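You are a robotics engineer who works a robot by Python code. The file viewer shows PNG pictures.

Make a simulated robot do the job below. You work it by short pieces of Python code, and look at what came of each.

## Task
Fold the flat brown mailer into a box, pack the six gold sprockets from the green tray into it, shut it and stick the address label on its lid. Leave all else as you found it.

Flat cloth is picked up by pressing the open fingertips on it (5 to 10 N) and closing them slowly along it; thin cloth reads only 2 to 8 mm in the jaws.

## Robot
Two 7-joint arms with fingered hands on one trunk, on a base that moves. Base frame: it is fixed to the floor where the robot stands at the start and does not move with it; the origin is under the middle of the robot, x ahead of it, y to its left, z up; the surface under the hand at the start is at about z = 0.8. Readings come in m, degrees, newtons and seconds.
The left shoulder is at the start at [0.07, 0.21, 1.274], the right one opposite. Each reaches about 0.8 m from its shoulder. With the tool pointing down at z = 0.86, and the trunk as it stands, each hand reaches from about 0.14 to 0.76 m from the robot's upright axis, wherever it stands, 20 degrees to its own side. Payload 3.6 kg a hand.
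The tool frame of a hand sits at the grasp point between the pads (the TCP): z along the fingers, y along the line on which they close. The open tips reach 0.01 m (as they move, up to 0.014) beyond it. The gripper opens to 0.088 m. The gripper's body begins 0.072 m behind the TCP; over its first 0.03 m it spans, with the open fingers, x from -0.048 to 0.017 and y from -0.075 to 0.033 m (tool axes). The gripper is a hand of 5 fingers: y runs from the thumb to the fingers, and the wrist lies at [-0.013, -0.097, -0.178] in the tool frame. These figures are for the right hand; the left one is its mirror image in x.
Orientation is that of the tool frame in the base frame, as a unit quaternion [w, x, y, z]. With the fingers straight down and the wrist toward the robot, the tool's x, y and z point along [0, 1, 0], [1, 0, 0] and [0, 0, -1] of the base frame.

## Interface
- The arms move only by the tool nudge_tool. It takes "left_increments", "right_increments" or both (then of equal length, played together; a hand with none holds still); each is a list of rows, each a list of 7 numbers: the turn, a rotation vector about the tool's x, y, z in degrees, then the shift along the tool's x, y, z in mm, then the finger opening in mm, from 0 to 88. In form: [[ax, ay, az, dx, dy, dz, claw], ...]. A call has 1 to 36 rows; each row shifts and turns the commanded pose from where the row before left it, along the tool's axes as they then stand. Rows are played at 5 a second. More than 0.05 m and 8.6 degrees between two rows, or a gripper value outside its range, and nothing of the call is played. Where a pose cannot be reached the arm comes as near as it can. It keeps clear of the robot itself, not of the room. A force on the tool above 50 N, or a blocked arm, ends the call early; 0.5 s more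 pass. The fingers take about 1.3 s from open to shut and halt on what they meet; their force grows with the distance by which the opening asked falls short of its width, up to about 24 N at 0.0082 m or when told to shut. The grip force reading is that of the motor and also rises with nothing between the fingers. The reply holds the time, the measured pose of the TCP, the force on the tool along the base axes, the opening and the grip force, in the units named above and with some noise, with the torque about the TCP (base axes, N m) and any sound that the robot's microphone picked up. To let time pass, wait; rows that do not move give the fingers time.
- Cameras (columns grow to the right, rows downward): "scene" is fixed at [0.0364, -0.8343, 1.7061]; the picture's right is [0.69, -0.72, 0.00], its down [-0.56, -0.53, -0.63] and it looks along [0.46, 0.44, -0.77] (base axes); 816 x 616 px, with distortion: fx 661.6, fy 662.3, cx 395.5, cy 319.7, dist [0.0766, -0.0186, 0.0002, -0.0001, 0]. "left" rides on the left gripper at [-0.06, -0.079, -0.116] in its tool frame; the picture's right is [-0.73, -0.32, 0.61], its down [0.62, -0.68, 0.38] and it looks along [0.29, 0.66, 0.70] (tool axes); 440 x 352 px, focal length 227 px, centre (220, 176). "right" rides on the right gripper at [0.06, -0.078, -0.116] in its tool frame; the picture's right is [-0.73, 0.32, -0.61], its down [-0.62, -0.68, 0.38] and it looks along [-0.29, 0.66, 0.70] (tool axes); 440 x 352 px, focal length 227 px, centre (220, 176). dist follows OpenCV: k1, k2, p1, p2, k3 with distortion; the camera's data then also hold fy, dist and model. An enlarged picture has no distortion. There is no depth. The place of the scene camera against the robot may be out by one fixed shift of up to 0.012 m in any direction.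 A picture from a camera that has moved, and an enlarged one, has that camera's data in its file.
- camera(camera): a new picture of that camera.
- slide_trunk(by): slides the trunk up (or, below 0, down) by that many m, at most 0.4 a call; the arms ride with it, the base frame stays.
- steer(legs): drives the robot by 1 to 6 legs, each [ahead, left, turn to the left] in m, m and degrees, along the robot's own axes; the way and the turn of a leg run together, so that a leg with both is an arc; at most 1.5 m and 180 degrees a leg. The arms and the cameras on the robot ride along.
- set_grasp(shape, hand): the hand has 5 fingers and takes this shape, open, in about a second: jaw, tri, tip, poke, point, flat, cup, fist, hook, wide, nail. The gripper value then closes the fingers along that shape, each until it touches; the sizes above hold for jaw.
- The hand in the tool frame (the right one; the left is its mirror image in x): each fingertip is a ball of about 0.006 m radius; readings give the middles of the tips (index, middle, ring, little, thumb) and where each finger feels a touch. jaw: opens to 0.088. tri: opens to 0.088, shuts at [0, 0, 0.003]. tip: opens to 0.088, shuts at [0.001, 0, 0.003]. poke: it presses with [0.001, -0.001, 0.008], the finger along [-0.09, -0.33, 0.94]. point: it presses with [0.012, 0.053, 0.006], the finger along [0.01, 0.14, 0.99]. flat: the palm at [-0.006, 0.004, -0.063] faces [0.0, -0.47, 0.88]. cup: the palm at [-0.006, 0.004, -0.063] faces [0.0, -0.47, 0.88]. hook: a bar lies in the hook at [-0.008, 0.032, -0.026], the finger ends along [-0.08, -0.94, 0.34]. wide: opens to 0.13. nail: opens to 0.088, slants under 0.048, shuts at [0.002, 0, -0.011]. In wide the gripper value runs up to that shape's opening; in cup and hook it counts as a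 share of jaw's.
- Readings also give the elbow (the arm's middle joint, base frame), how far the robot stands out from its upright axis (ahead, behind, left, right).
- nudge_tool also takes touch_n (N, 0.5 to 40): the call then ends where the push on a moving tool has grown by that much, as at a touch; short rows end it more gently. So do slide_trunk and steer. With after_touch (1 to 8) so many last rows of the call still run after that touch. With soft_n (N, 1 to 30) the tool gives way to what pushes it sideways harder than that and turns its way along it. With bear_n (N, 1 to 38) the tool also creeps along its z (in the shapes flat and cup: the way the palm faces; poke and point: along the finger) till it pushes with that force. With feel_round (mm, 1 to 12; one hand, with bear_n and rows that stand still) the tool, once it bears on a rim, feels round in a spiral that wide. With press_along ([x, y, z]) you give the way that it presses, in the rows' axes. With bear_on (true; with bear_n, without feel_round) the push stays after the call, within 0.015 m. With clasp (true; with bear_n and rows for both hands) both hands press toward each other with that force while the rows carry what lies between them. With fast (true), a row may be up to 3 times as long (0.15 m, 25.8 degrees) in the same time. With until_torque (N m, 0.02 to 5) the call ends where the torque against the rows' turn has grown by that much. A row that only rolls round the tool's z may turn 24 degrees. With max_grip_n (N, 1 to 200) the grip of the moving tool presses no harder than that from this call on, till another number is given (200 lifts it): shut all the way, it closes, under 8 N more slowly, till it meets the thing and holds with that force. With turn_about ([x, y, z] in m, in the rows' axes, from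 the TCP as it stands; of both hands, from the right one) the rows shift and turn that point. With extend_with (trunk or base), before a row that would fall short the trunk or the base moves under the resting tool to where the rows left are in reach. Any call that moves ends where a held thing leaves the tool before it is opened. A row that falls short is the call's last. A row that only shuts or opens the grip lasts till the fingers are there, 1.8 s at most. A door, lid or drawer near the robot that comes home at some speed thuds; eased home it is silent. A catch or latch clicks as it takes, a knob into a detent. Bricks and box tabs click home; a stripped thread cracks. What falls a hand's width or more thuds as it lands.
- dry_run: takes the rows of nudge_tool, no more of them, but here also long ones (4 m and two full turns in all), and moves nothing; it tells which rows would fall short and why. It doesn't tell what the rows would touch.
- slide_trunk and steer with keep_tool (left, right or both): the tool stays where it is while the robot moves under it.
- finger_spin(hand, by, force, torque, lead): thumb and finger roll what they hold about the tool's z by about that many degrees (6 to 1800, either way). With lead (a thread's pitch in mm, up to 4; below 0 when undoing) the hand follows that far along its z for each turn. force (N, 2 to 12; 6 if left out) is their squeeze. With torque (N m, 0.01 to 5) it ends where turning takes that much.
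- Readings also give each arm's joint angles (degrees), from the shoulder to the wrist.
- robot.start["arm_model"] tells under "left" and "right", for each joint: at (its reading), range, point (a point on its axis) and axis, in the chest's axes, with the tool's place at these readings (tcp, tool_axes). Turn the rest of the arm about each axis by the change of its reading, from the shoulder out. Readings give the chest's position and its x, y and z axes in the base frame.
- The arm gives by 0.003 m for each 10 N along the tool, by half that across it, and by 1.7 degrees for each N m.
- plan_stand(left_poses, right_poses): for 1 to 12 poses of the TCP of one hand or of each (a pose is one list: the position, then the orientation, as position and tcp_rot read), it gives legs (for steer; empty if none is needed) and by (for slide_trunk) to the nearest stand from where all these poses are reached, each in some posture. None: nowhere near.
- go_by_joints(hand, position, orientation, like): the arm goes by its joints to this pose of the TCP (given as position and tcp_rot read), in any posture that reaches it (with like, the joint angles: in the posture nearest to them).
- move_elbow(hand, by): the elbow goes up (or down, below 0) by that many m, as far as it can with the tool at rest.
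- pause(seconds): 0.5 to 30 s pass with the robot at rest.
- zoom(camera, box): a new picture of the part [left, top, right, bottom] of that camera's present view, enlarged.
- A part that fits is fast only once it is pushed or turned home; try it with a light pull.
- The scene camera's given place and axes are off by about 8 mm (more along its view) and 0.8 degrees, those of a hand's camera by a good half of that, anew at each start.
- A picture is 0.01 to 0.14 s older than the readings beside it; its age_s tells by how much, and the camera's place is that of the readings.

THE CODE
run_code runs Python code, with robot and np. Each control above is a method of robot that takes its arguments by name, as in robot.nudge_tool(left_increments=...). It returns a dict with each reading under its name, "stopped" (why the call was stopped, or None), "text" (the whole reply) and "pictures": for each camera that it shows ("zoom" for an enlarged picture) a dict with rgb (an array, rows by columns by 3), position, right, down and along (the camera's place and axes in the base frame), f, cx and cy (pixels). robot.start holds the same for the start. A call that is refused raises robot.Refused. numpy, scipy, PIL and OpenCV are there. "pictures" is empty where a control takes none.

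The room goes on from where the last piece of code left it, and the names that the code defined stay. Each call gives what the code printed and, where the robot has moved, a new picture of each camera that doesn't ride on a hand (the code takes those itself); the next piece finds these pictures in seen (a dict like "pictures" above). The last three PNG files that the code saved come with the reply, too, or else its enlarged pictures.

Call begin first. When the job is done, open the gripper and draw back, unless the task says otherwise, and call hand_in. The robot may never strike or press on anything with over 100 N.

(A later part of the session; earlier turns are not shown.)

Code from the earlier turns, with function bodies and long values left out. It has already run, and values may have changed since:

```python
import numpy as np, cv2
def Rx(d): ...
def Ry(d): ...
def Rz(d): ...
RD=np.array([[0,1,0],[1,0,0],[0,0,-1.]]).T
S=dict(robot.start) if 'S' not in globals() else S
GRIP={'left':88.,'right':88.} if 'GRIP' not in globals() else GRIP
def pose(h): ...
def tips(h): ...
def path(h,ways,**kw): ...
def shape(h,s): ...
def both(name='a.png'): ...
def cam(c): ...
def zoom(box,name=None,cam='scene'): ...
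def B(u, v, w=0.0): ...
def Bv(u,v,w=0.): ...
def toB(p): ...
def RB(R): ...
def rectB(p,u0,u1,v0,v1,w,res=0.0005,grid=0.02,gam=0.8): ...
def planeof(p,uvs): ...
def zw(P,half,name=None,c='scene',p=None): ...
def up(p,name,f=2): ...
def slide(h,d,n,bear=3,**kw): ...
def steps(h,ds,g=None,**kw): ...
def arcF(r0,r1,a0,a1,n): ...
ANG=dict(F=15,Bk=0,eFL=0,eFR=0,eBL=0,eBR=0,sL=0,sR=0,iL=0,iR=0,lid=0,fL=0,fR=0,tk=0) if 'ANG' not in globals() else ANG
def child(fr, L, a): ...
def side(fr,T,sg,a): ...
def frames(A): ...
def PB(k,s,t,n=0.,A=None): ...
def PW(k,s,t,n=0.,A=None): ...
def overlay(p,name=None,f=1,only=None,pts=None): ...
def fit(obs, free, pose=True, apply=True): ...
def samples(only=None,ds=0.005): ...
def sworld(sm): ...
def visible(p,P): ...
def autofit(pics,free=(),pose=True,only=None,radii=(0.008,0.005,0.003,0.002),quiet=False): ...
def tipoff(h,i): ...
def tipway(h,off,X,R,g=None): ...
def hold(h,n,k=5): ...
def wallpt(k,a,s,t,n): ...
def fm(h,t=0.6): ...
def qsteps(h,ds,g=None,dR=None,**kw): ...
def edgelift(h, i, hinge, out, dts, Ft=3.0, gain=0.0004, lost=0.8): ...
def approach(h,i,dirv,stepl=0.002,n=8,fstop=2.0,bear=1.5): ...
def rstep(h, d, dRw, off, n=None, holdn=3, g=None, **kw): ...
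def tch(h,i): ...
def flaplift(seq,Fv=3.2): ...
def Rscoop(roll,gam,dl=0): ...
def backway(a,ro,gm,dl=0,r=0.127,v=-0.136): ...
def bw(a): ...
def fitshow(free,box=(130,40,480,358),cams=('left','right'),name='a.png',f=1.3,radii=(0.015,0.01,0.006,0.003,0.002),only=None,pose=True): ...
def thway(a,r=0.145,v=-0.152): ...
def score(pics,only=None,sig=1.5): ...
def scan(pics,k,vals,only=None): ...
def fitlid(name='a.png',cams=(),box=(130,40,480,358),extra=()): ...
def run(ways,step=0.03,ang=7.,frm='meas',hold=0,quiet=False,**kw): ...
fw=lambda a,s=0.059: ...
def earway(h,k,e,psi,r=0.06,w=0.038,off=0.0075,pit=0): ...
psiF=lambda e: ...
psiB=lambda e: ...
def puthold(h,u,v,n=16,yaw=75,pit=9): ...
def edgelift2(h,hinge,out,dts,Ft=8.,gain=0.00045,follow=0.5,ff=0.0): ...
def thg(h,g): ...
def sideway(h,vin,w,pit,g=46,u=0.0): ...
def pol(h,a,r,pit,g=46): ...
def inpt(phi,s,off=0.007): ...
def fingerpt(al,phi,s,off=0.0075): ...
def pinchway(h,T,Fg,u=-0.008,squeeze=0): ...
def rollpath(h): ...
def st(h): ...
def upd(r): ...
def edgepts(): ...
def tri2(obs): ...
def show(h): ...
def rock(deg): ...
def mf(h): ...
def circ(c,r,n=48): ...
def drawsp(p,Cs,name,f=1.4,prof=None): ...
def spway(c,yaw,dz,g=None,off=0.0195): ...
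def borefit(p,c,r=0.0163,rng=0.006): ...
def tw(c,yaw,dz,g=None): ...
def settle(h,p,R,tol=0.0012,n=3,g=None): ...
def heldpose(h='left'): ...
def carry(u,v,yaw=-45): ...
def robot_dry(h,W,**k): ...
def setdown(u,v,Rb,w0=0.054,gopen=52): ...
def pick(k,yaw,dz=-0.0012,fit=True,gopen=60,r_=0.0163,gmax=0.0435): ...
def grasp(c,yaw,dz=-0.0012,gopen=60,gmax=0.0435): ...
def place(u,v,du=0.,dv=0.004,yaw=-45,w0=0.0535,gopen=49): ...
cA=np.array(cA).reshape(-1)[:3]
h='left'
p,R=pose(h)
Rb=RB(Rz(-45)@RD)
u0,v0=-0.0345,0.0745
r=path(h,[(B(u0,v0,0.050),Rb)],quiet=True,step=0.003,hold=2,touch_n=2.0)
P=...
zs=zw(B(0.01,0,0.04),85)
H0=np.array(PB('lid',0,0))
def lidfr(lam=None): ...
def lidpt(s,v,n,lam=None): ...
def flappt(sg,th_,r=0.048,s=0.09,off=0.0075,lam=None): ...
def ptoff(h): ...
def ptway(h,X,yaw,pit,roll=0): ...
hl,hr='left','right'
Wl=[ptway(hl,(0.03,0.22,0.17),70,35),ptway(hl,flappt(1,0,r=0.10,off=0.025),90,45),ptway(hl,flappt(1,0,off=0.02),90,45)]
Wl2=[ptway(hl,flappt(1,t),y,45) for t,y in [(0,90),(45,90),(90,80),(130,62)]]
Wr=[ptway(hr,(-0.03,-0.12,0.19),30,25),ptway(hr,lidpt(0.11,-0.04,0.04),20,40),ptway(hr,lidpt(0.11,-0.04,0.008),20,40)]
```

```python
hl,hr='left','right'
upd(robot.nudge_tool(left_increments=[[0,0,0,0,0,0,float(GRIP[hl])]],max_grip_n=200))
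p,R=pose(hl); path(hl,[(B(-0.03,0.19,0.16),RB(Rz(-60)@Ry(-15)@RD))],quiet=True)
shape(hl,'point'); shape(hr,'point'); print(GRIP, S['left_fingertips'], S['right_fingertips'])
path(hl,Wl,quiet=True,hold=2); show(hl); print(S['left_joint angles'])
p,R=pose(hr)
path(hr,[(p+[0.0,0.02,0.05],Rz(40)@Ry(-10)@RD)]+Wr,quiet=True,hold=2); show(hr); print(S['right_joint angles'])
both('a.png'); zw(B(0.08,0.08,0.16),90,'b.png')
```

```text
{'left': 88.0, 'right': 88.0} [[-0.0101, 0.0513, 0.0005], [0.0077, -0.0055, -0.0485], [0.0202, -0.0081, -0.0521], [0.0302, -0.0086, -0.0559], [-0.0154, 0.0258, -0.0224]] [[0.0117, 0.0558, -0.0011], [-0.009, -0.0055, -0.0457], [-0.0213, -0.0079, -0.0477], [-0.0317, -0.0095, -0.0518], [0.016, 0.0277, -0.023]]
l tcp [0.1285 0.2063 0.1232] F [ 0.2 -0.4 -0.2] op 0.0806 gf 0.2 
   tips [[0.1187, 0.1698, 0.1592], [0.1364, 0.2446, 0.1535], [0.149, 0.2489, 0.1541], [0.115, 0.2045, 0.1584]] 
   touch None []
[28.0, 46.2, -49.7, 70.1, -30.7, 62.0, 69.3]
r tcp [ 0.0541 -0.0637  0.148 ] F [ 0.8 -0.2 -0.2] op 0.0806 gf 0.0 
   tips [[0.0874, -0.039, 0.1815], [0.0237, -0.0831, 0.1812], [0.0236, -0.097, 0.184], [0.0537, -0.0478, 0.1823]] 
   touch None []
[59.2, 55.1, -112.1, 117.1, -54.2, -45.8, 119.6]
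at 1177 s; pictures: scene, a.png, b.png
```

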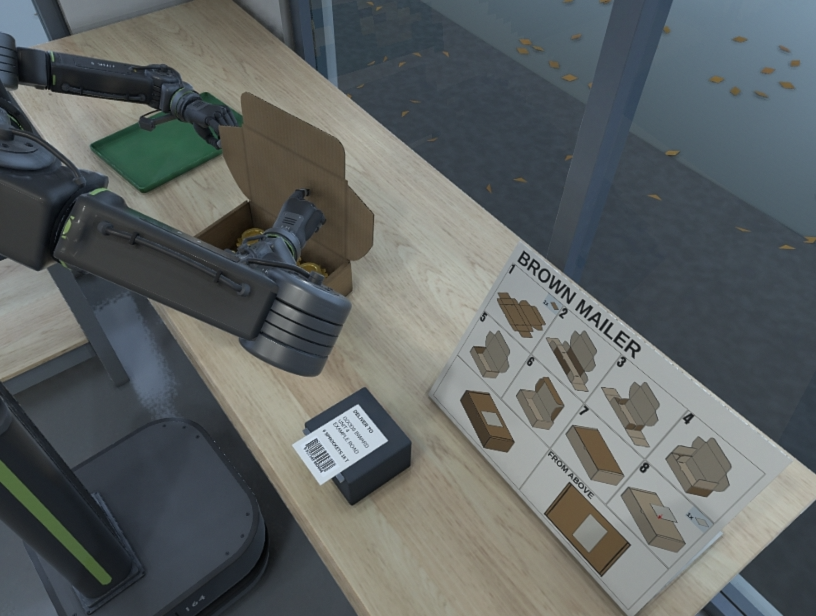

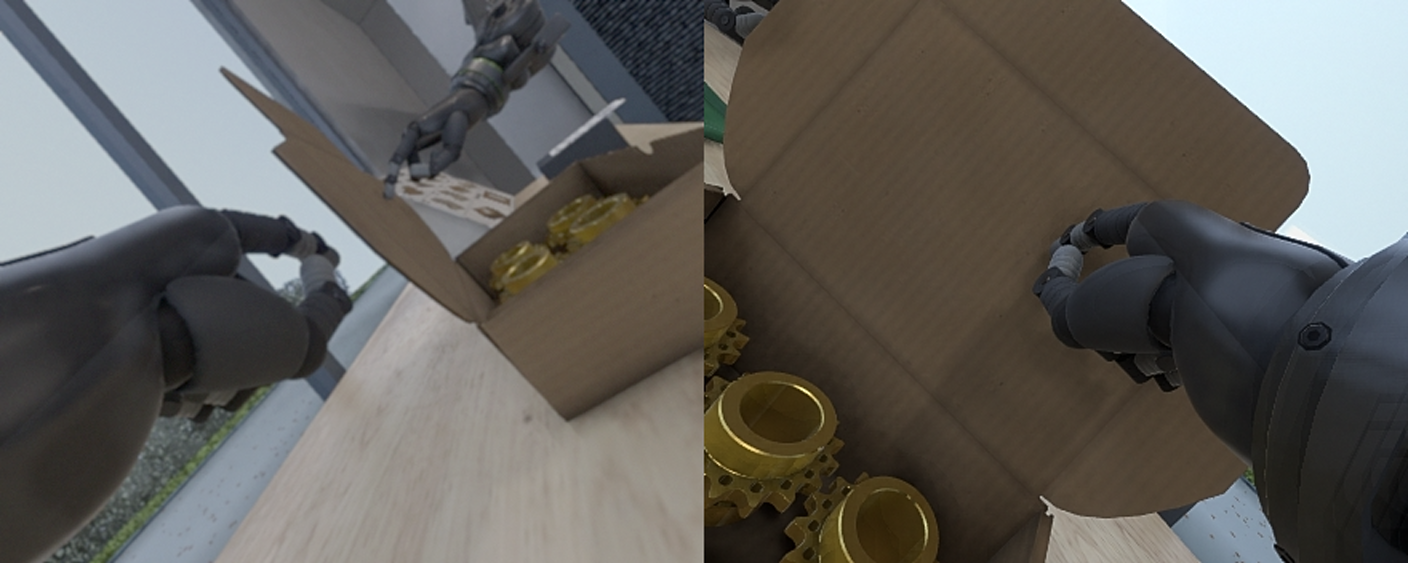

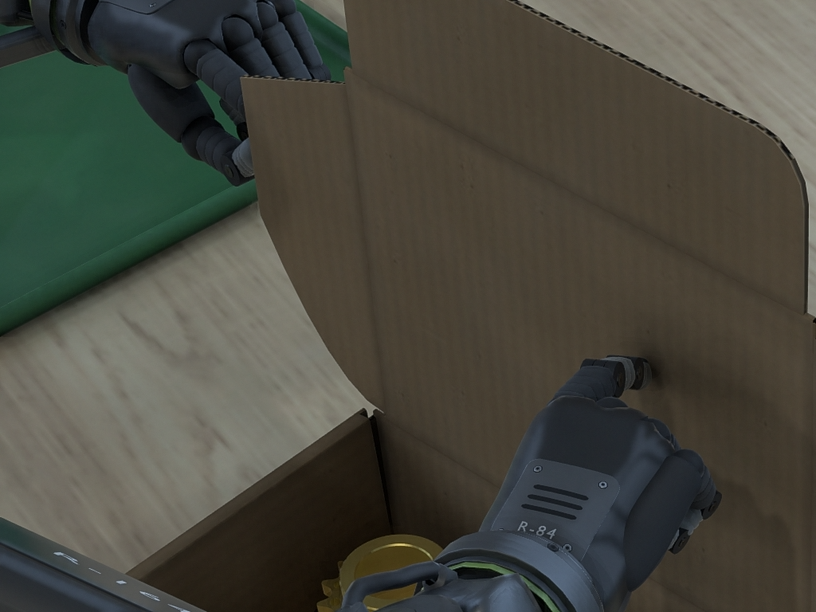

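```python
def flapyaw(t): return float(np.interp(t,[0,55,90,135],[90,90,80,60]))
def flapsweep(h,ts,lam=None,**kw):
    sg=1 if h=='left' else -1; o='right' if h=='left' else 'left'
    for t in ts:
        path(h,[ptway(h,flappt(sg,t,lam=lam,**kw),flapyaw(t),45)],quiet=True,hold=2,step=0.008,ang=4)
        print(t,toB(tips(h)[0]).round(4),mf(h).round(1),S[h+'_touch'] if h+'_touch' in S['text'] else None,'other',mf(o).round(1))
        if np.linalg.norm(mf(h))>8: print('force'); return False
    return True
flapsweep('left',[0,15,30,45,60,75,90])
both('a.png'); zw(B(0.08,0.08,0.16),90,'b.png')
```

```text
0 [0.1058 0.1685 0.1596] [ 0.3 -0.1  0.1] [[-0.0165, 0.0499, -0.0164], None, None, None, None] other [-0.4 -0.4 -0.3]
15 [0.0905 0.1687 0.1611] [ 2.5 -0.6 -0.2] [[-0.0149, 0.0558, 0.0025], None, None, None, None] other [-1.6 -0.2  0.3]
30 [0.0801 0.1671 0.1636] [ 3.5 -0.  -0.1] [[-0.0141, 0.056, 0.005], None, None, None, None] other [-2.6  0.   0.7]
45 [0.0657 0.1591 0.1635] [ 2.7  1.4 -0.5] [[-0.0162, 0.0571, 0.0047], None, None, None, None] other [-2.7 -0.4  0.1]
60 [0.0563 0.1503 0.1658] [ 1.4  1.8 -0.5] [[-0.0144, 0.0558, 0.0035], None, None, None, None] other [-1.9 -0.3 -0.1]
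75 [0.0533 0.1419 0.1652] [0.9 2.4 0.2] [[-0.0159, 0.0564, 0.0046], None, None, None, None] other [-1.   0.2  0.3]
90 [0.0454 0.1273 0.1651] [ 0.6  2.  -0.4] [[-0.0161, 0.0579, 0.0041], None, None, None, None] other [-0.9  0.   0.6]
at 1186 s; pictures: scene, a.png, b.png
```

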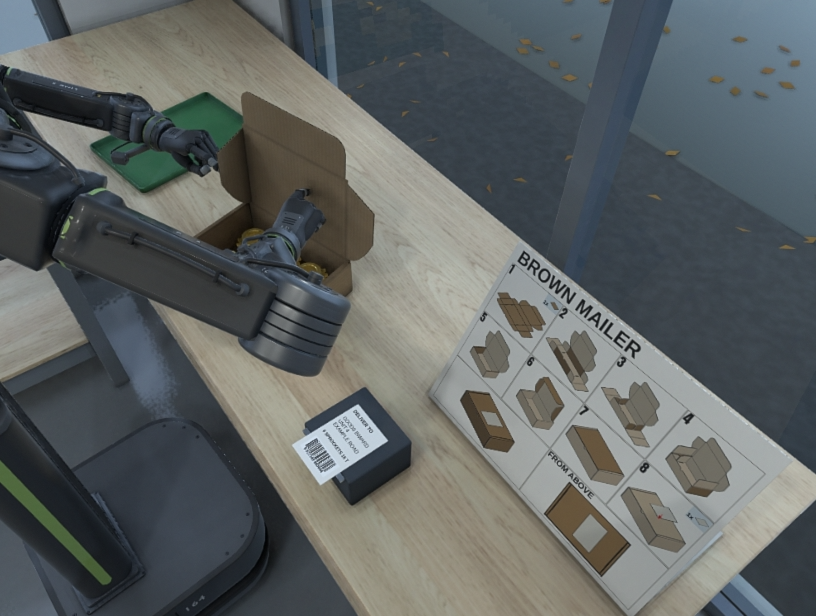

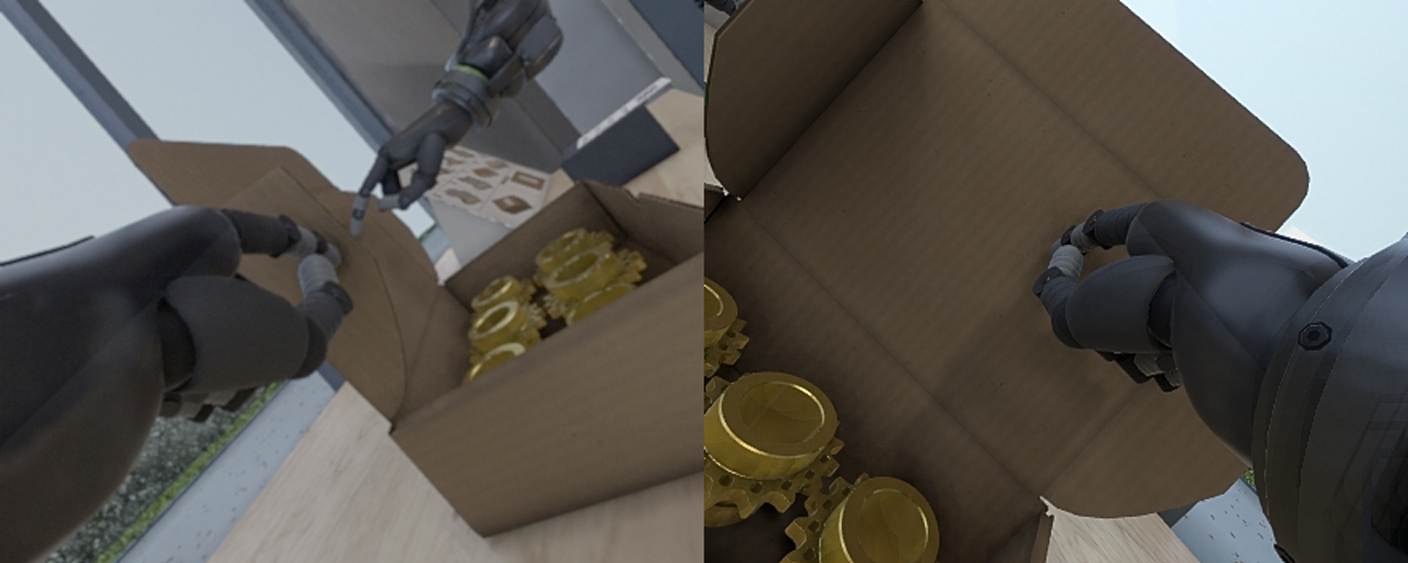

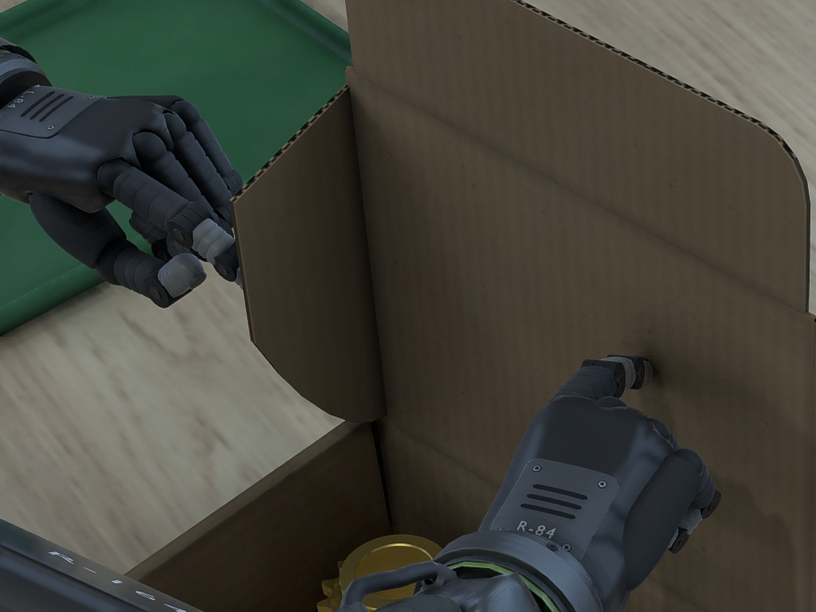

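```python
onlL=['base','F','Bk','lid','tk','fL','fR','sR','sL']
def lidfit(keys=('lid','fL','fR','tk'),rng={},name='a.png',cams=('left','right'),box=(165,60,405,300),only=None):
    z=zoom(box); P=[z]+[cam(c) for c in cams]
    for k,(a,b) in rng.items():
        scan(P,k,np.arange(a,b+0.1,1.5),only=[k] if k!='lid' else ['lid','tk'])
    autofit(P,list(keys),only=only or onlL,radii=(0.005,0.003,0.002),pose=False)
    if name: overlay(z,name,1.3,only=only or onlL)
    return P
flapsweep('left',[100,111,122],r=0.045)
P=lidfit(rng={'lid':(-20,5),'fL':(100,140)},name='a.png')
flapsweep('left',[105,90,70],r=0.045)
P=lidfit(rng={'lid':(-20,5),'fL':(60,120)},name='b.png')
```

```text
100 [0.0509 0.118  0.1663] [-0.9  1.8  0.1] [[-0.012, 0.0588, 0.0035], None, None, None, None] other [-0.  -0.1 -0. ]
111 [0.051  0.1127 0.1661] [-0.1  2.   0.8] [[-0.0092, 0.0563, 0.0048], None, None, None, None] other [ 0.3  0.1 -0.2]
122 [0.0533 0.1039 0.1647] [-0.3  2.6  0.4] [[-0.0075, 0.0587, 0.0038], None, None, None, None] other [ 0.3 -0.   0.1]
fit n 558 med 0.83 moved [0. 0.] 0.0 c [ 0.4979 -0.1031  0.8   ] yaw 4.41 {'lid': -5.8, 'fL': 136.6, 'fR': 6.0, 'tk': 0.1}
105 [0.0551 0.1163 0.1674] [-0.8  1.  -0.1] [[-0.0092, 0.0578, 0.0039], None, None, None, None] other [ 0.1 -0.1  0.2]
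90 [0.0551 0.1266 0.1683] [ 0.   0.6 -0.2] [[-0.016, 0.0567, 0.0031], None, None, None, None] other [-0.   0.1 -0. ]
70 [0.0616 0.1437 0.1686] [ 0.2 -0.1 -0.1] None other [-0.   0.3 -0.2]
fit n 583 med 0.95 moved [0. 0.] 0.0 c [ 0.4979 -0.1031  0.8   ] yaw 4.41 {'lid': -5.6, 'fL': 79.2, 'fR': 7.0, 'tk': 2.0}
at 1194 s; pictures: scene, a.png, b.png
```

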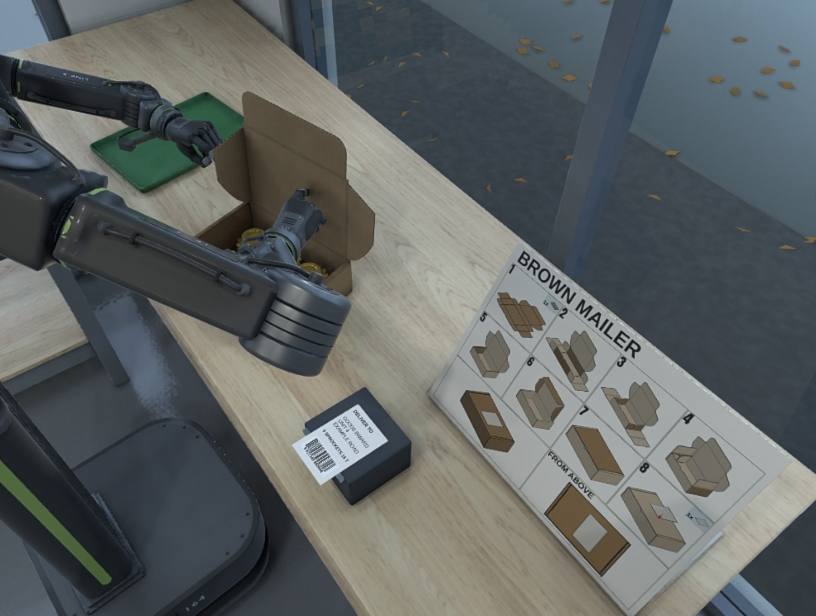

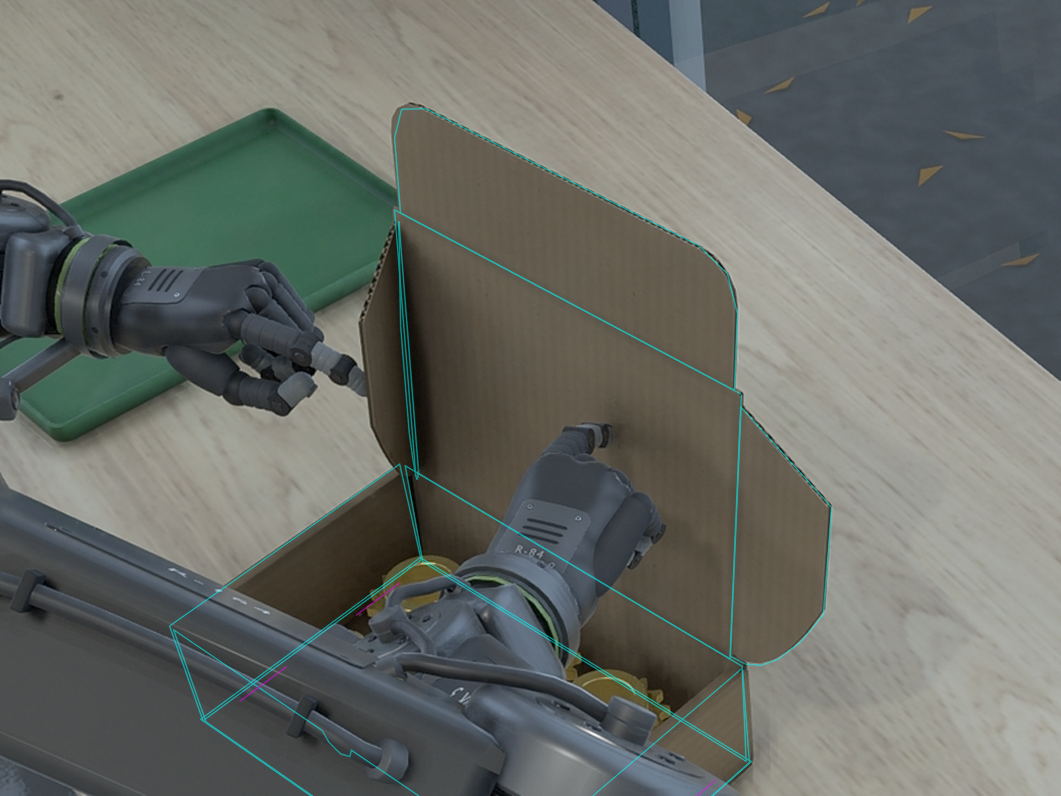

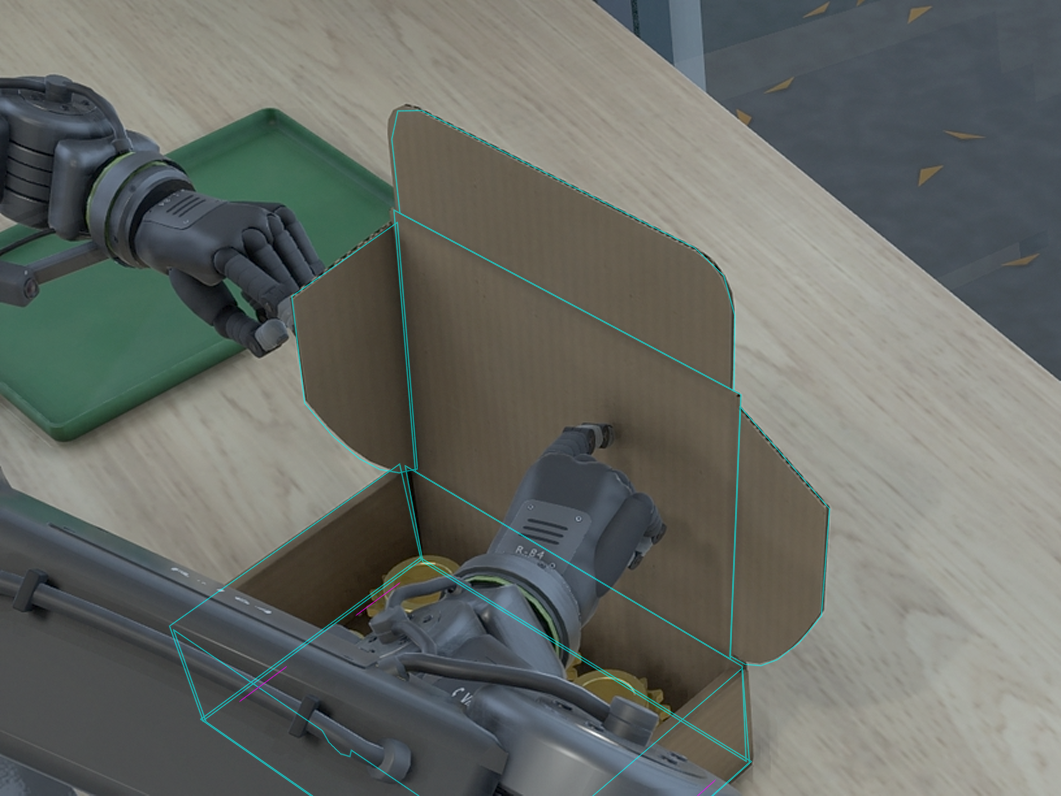

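```python
flapsweep('left',[90,110,124,135],r=0.045)
z=zoom((165,60,405,300)); ANG['fL']=130; overlay(z,'a.png',1.3,only=onlL)
flapsweep('left',[120,100,78],r=0.045)
ANG['fL']=90
P=lidfit(rng={'lid':(-20,5),'fL':(70,110)},name='b.png')
```

```text
90 [0.0541 0.1267 0.1665] [ 0.5  0.4 -0. ] [[-0.0151, 0.0568, 0.0036], None, None, None, None] other [-0.  -0.   0.4]
110 [0.0546 0.1115 0.1678] [-0.1  2.  -0.4] [[-0.0093, 0.0573, 0.0044], None, None, None, None] other [0.3 0.1 0.1]
124 [0.0585 0.1031 0.1671] [ 0.1  2.5 -0.3] [[-0.009, 0.0575, 0.004], None, None, None, None] other [0.5 0.2 0.3]
135 [0.0643 0.0932 0.1659] [-0.7  2.5  0.7] [[-0.0077, 0.0574, 0.0043], None, None, None, None] other [-0.2 -0.2  0. ]
120 [0.0572 0.1017 0.167 ] [-0.8  1.  -0.3] [[-0.0091, 0.0578, 0.0042], None, None, None, None] other [ 0.   0.2 -0. ]
100 [0.0547 0.121  0.1668] [ 0.   0.4 -0.1] None other [-0.1  0.1  0.3]
78 [0.0594 0.1366 0.1677] [-0.1  0.1  0.5] None other [-0.3 -0.5  0.1]
fit n 602 med 1.24 moved [0. 0.] 0.0 c [ 0.4979 -0.1031  0.8   ] yaw 4.41 {'lid': -7.3, 'fL': 94.7, 'fR': 6.6, 'tk': 2.4}
at 1203 s; pictures: scene, a.png, b.png
```

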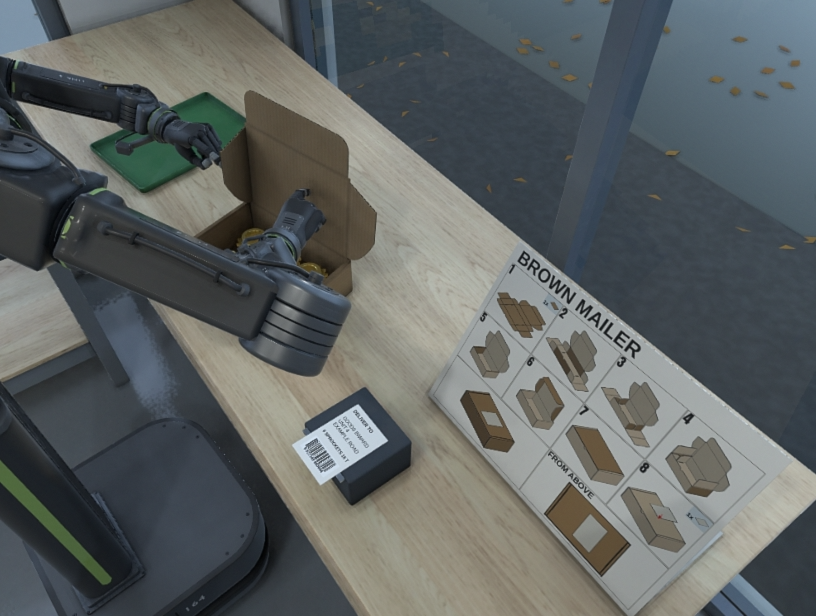

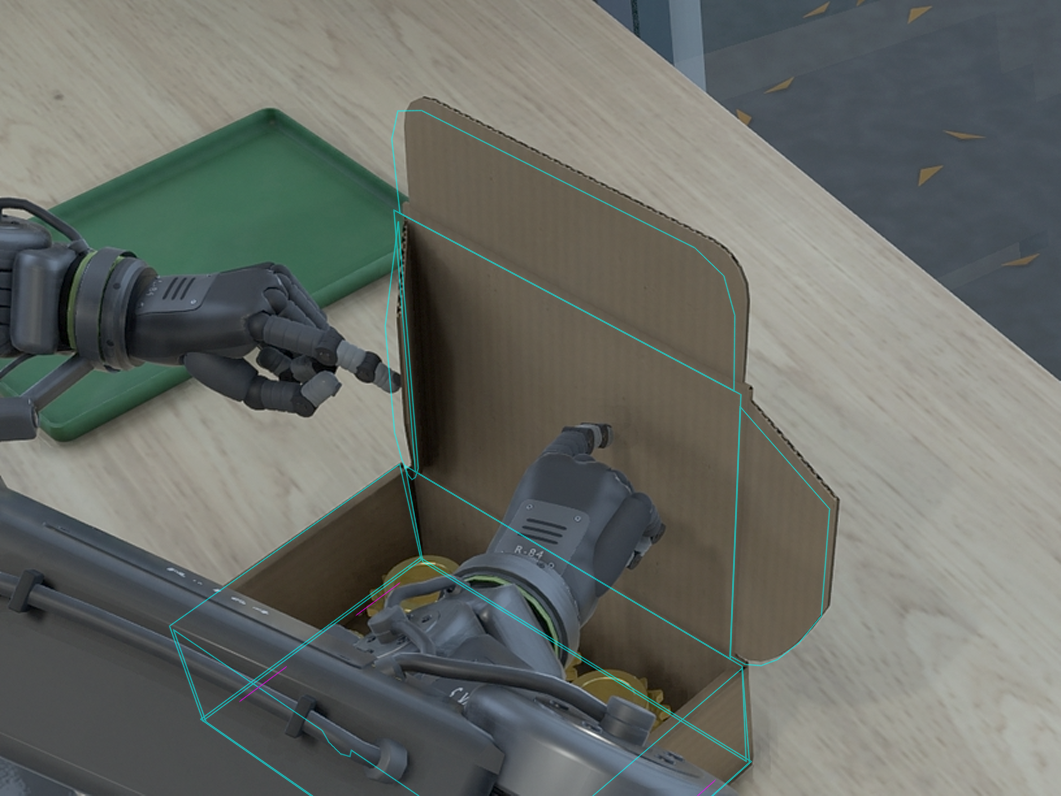

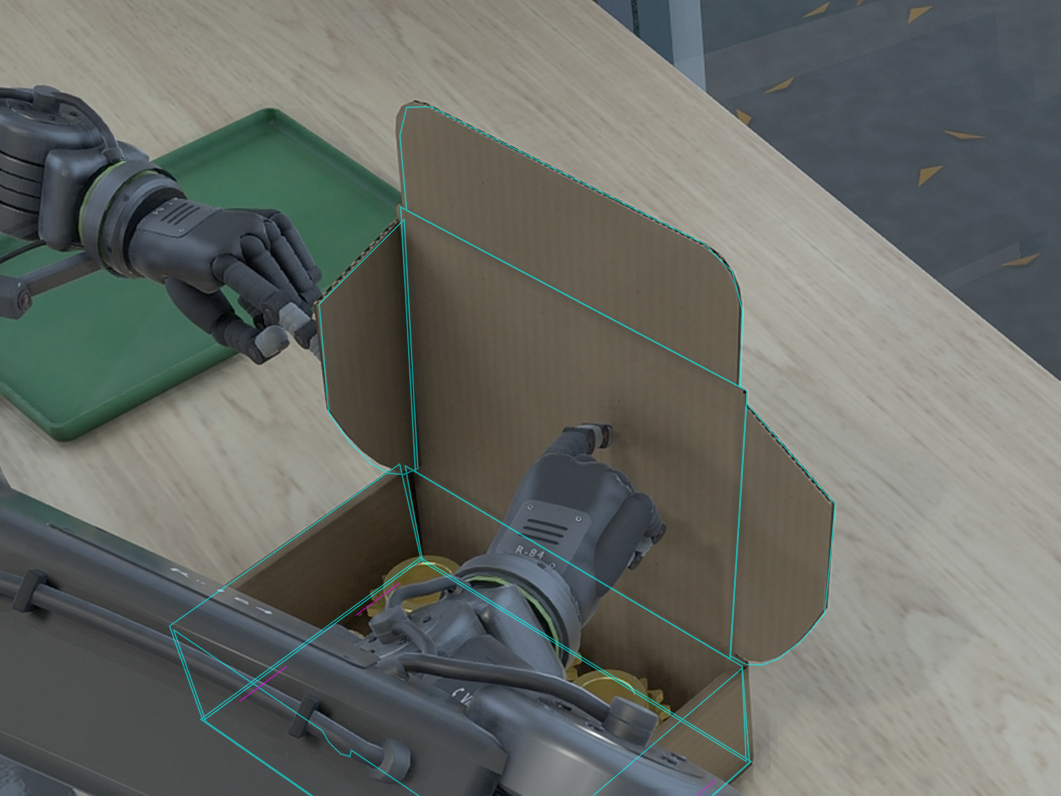

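```python
BD0=np.array([0.516,-0.486,0.8]); BD1=np.array([0.659,-0.512,1.07]); BDr=np.array([-0.179,-0.984,0])
def dboard(X):
    e=(BD1-BD0); L=np.linalg.norm(e); e=e/L; d=np.array(X)-BD0
    a=np.clip(d@e,0,L); b=np.clip(d@BDr,0,0.4); return np.linalg.norm(d-a*e-b*BDr)
def clear(h,W):
    sx=1 if h=='right' else -1
    for w in W:
        p,R=w[0],w[1]
        print('wrist',(p+R@np.array([-0.013*sx,-0.097,-0.178])).round(3),'dist',[round(dboard(p+R@np.array([x*sx,y,z])),3) for x,y,z in [(-0.013,-0.097,-0.178),(0.06,-0.078,-0.116),(-0.048,0,-0.08)]])
hl,hr='left','right'
Wr=[ptway(hr,(0.02,-0.07,0.185),25,35),ptway(hr,(0.02,-0.19,0.175),55,15),ptway(hr,(0.07,-0.207,0.175),60,15),ptway(hr,(0.123,-0.207,0.172),62,15),ptway(hr,flappt(-1,0,r=0.05,s=0.095,off=0.02),62,15)]
Wr2=[ptway(hr,flappt(-1,t,s=0.095),y,p) for t,y,p in [(0,62,15),(45,65,18),(90,70,25),(135,60,30)]]
clear(hr,Wr+Wr2); print(robot_dry(hr,Wr+Wr2)['text'][:300])
Wl=[ptway(hl,(0.02,0.17,0.175),70,40),ptway(hl,(-0.02,0.12,0.185),45,40),ptway(hl,(-0.01,0.04,0.185),25,40),ptway(hl,lidpt(0.11,0.02,0.04),20,40),ptway(hl,lidpt(0.11,0.02,0.010),20,40)]
print(robot_dry(hl,Wl)['text'][:300])
```

```text
wrist [ 0.34  -0.303  1.043] dist [np.float64(0.331), np.float64(0.37), np.float64(0.27)]
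wrist [ 0.457 -0.469  1.106] dist [np.float64(0.199), np.float64(0.232), np.float64(0.147)]
wrist [ 0.523 -0.488  1.106] dist [np.float64(0.138), np.float64(0.174), np.float64(0.116)]
wrist [ 0.583 -0.485  1.103] dist [np.float64(0.087), np.float64(0.131), np.float64(0.12)]
wrist [ 0.58  -0.449  1.096] dist [np.float64(0.103), np.float64(0.155), np.float64(0.156)]
wrist [ 0.567 -0.448  1.098] dist [np.float64(0.113), np.float64(0.164), np.float64(0.155)]
wrist [ 0.538 -0.451  1.094] dist [np.float64(0.131), np.float64(0.181), np.float64(0.16)]
wrist [ 0.53  -0.437  1.072] dist [np.float64(0.134), np.float64(0.191), np.float64(0.187)]
wrist [ 0.497 -0.398  1.051] dist [np.float64(0.171), np.float64(0.233), np.float64(0.215)]
every row is in reach
right fingertips at the last pose, as now bent (base frame): [[0.571, -0.189, 0.973], [0.556, -0.266, 0.985], [0.566, -0.275, 0.988], [0.574, -0.281, 0.991], [0.553, -0.219, 0.979]]
every row is in reach
left fingertips at the last pose, as now bent (base frame): [[0.59, -0.075, 0.981], [0.523, -0.036, 0.98], [0.522, -0.023, 0.982], [0.522, -0.012, 0.984], [0.556, -0.068, 0.981]]
at 1203 s; pictures: scene
```

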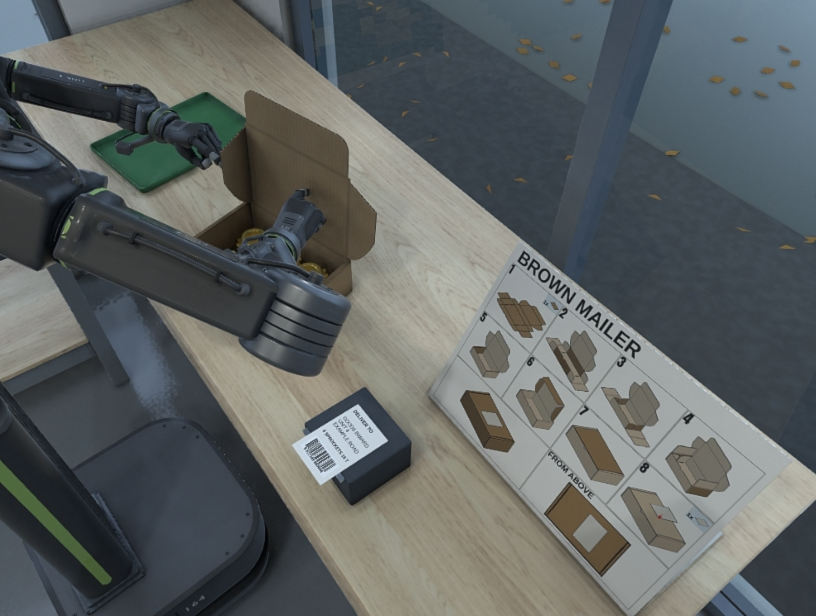

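```python
hl,hr='left','right'
path(hr,Wr[:3],quiet=True,step=0.02,hold=1)
r=path(hr,Wr[3:],quiet=True,step=0.01,hold=2,touch_n=3); show(hr); print(S['right_joint angles'],S['right_elbow'])
Wl=[ptway(hl,(0.02,0.17,0.175),70,40),ptway(hl,(-0.025,0.12,0.185),45,40),ptway(hl,(-0.015,0.02,0.185),20,40),ptway(hl,lidpt(0.11,0.008,0.04),15,40),ptway(hl,lidpt(0.11,0.008,0.014),15,40)]
path(hl,Wl,quiet=True,step=0.02,hold=2); show(hl); print(S['left_joint angles'])
both('a.png'); zw(B(0.08,-0.08,0.16),90,'b.png')
```

```text
r tcp [ 0.1072 -0.2215  0.1491] F [ 0.2  0.3 -0. ] op 0.0 gf 0.0 
   tips [[0.1208, -0.1705, 0.1625], [0.1056, -0.2406, 0.1941], [0.1155, -0.2496, 0.1988], [0.1029, -0.1974, 0.1779]] 
   touch None []
[40.7, 47.7, -44.9, 71.5, -70.8, 63.8, 104.2] [0.2876, -0.4494, 1.1427]
l tcp [0.0553 0.0292 0.1459] F [ 0.1 -0.2 -0. ] op 0.0001 gf 0.1 
   tips [[0.0911, 0.0075, 0.1794], [0.0232, 0.0459, 0.1795], [0.0221, 0.0589, 0.1809], [0.0564, 0.0146, 0.1807]] 
   touch None []
[-5.0, 7.8, -47.7, 111.0, -60.8, -50.8, 62.9]
at 1217 s; pictures: scene, a.png, b.png
```

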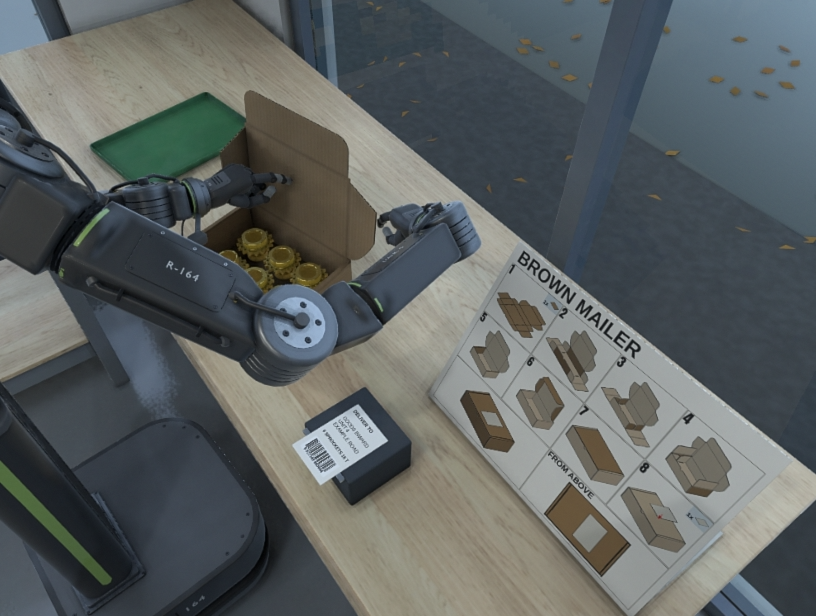

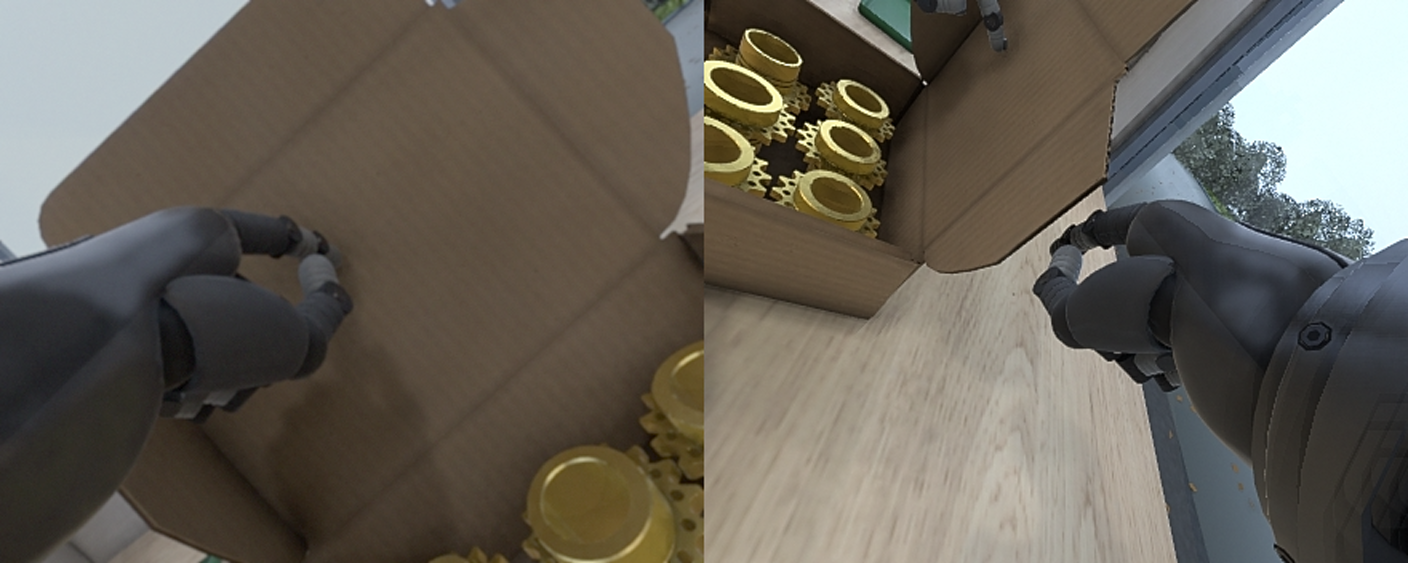

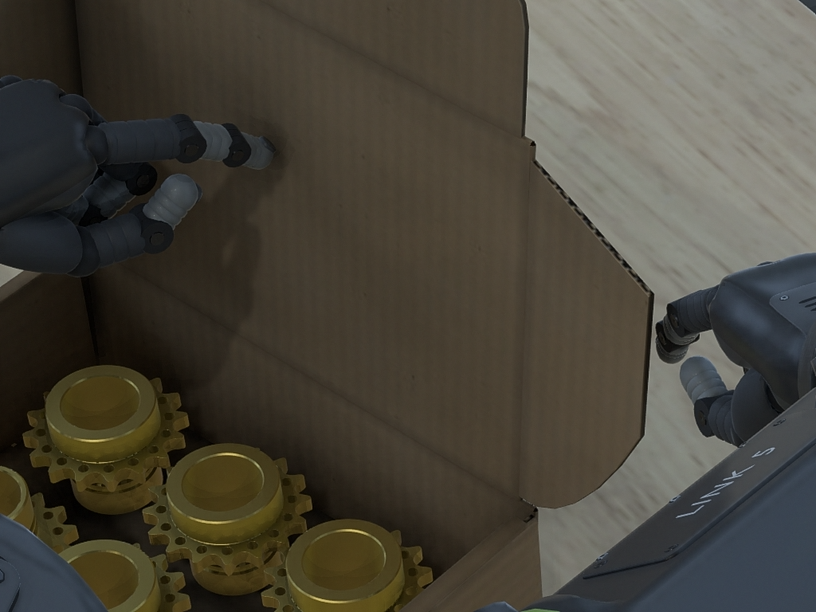

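```python
print(S['left_elbow'])
def flapsweepR(ts,lam=None,r=0.047,s=0.095):
    h='right'
    for t in ts:
        y=np.interp(t,[0,45,90,135],[62,65,70,60]); p=np.interp(t,[0,45,90,135],[15,18,25,30])
        path(h,[ptway(h,flappt(-1,t,lam=lam,r=r,s=s),y,p)],quiet=True,hold=2,step=0.008,ang=4)
        print(t,toB(tips(h)[0]).round(4),mf(h).round(1),S[h+'_touch'] if h+'_touch' in S['text'] else None,'other',mf('left').round(1))
        if np.linalg.norm(mf(h))>8: print('force'); return False
    return True
flapsweepR([5,20,35,50,65,80,95,108],lam=-6)
zw(B(0.08,-0.08,0.16),90,'a.png')
flapsweepR([120,131],lam=-7.5,r=0.045)
zw(B(0.08,-0.08,0.16),90,'b.png')
flapsweepR([115,95,72],lam=-7.5,r=0.045)
ANG['fR']=90
P=lidfit(rng={'lid':(-20,5),'fR':(60,110)},name='c.png')
```

```text
[0.1999, 0.218, 0.9908]
5 [ 0.1019 -0.1671  0.1689] [ 0.5 -1.  -0.4] [[0.0173, 0.0417, -0.0395], None, None, None, None] other [-0.9 -0.2  0.4]
20 [ 0.0898 -0.167   0.1681] [ 1.6 -0.8  0.5] [[0.0159, 0.0446, -0.0325], None, None, None, None] other [-2.2  0.5  0.5]
35 [ 0.0766 -0.165   0.1666] [ 2.  -0.8 -1. ] [[0.0171, 0.0468, -0.0338], None, None, None, None] other [-2.6  0.3 -1.1]
50 [ 0.0674 -0.1577  0.1688] [ 2.8 -1.7 -0.9] [[0.0151, 0.0577, 0.003], None, None, None, None] other [-2.4  0.5  0. ]
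65 [ 0.0564 -0.1469  0.1697] [ 2.  -2.2 -0.1] [[0.0169, 0.0581, 0.0045], None, None, None, None] other [-2.3 -0.  -0.3]
80 [ 0.052  -0.1367  0.1725] [ 1.  -2.4  0.2] [[0.0157, 0.0559, 0.0052], None, None, None, None] other [-1.1 -0.3  0.1]
95 [ 0.051  -0.1254  0.1716] [ 0.3 -2.2  0.6] [[0.0161, 0.0582, 0.0037], None, None, None, None] other [-0.7  0.1  0.2]
108 [ 0.0505 -0.1156  0.1701] [ 0.6 -2.1 -0.2] [[0.0129, 0.0566, 0.0053], None, None, None, None] other [-0.4  0.2 -0.1]
120 [ 0.0592 -0.1024  0.1724] [-0.8 -2.6  0.5] [[0.01, 0.0594, 0.0042], None, None, None, None] other [-0.4 -0.3 -0.3]
131 [ 0.0613 -0.0957  0.171 ] [-0.9 -2.9  1.2] [[0.0076, 0.0581, 0.0044], None, None, None, None] other [-0.1  0.1  0.4]
115 [ 0.0563 -0.1077  0.1729] [-1.1 -1.4 -0.2] [[0.0097, 0.0596, 0.004], None, None, None, None] other [ 0.1  0.4 -0.2]
95 [ 0.058  -0.1253  0.1716] [-0.1 -0.7  0. ] None other [-0.  -0.3  0. ]
72 [ 0.0607 -0.144   0.1709] [ 0.2 -0.4 -0.1] None other [-0.4 -0.4 -0.2]
fit n 773 med 0.97 moved [0. 0.] 0.0 c [ 0.4979 -0.1031  0.8   ] yaw 4.41 {'lid': -7.2, 'fL': 93.3, 'fR': 87.6, 'tk': 1.8}
at 1233 s; pictures: scene, a.png, b.png, c.png
```

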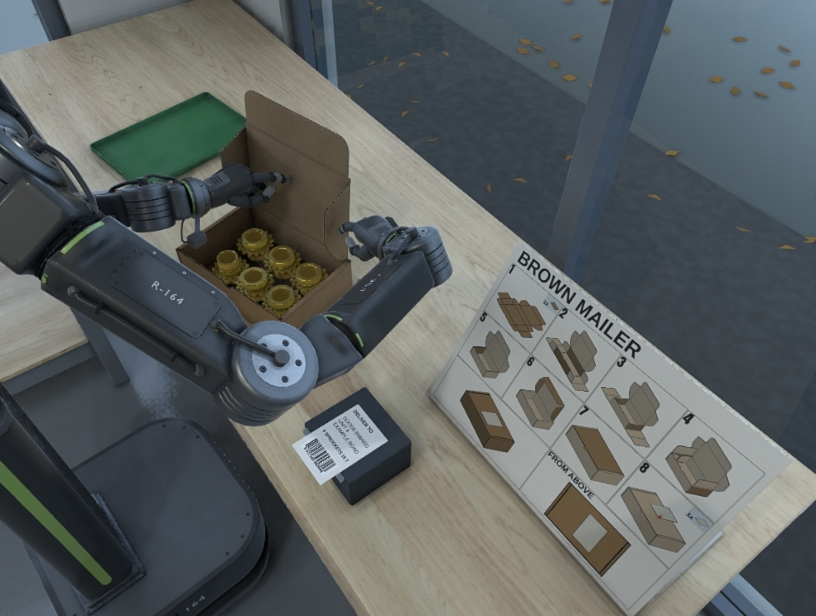

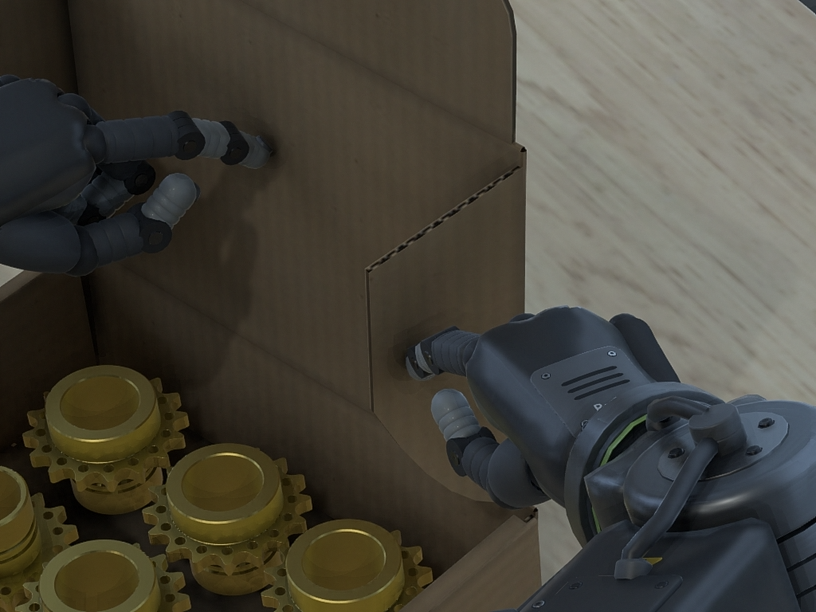

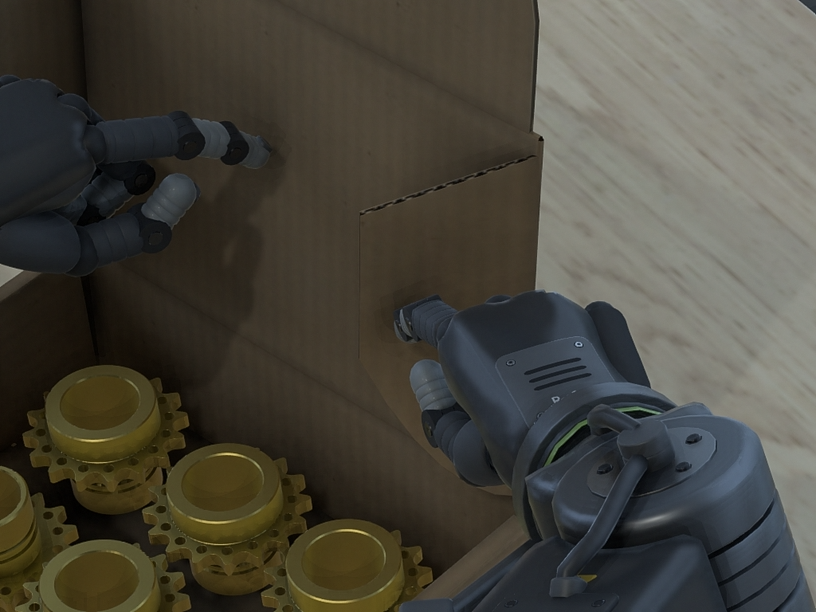

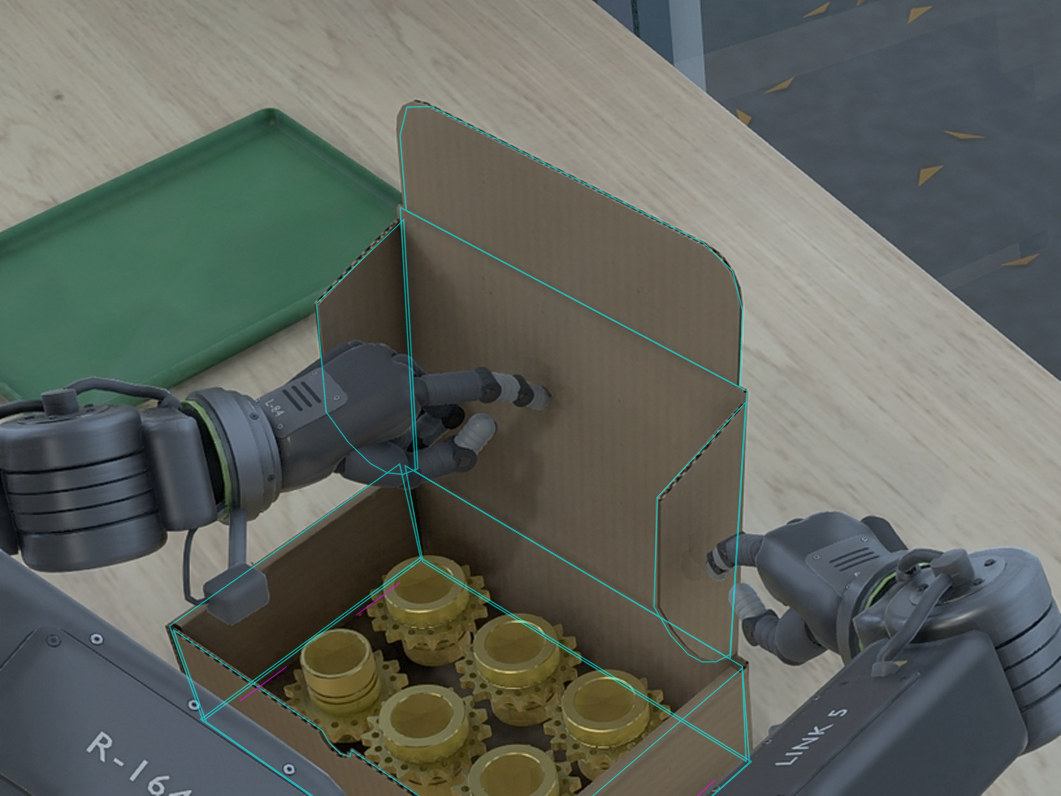

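```python
flapsweepR([95,115,128,136],lam=-8,r=0.045)
flapsweepR([115,95,72],lam=-8,r=0.045)
path('right',[ptway('right',(0.03,-0.19,0.18),60,22)],quiet=True,hold=1)
P=lidfit(rng={'lid':(-20,5),'fR':(70,110)},name='c.png')
overlay(P[2],'a.png',2,only=onlL); overlay(P[1],'b.png',2,only=onlL)
```

```text
95 [ 0.0539 -0.1263  0.1723] [ 0.2 -0.9 -0.4] [[0.0149, 0.0561, 0.0056], None, None, None, None] other [-0.1  0.1 -0.2]
115 [ 0.0584 -0.1062  0.1722] [ 0.  -1.6 -0.3] [[0.0089, 0.057, 0.0048], None, None, None, None] other [ 0.2 -0.   0.4]
128 [ 0.0604 -0.1012  0.1711] [-0.6 -2.5  0.7] [[0.0086, 0.0576, 0.0046], None, None, None, None] other [-0.1 -0.1  0.3]
136 [ 0.0644 -0.0946  0.172 ] [-0.7 -2.6  0.2] [[0.0085, 0.057, 0.0051], None, None, None, None] other [0.3 0.2 0.1]
115 [ 0.0581 -0.1082  0.1724] [-0.4 -0.8  0. ] [[0.0086, 0.0589, 0.0047], None, None, None, None] other [-0.4  0.3 -0.1]
95 [ 0.0557 -0.1257  0.1715] [-0.3 -0.1 -0.4] None other [-0.3 -0.1 -0.1]
72 [ 0.0605 -0.1423  0.1714] [-0.3 -0.4  0. ] None other [-0.2  0.2  0. ]
fit n 854 med 1.11 moved [0. 0.] 0.0 c [ 0.4979 -0.1031  0.8   ] yaw 4.41 {'lid': -7.9, 'fL': 93.0, 'fR': 95.8, 'tk': 2.7}
at 1243 s; pictures: scene, c.png, a.png, b.png
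```

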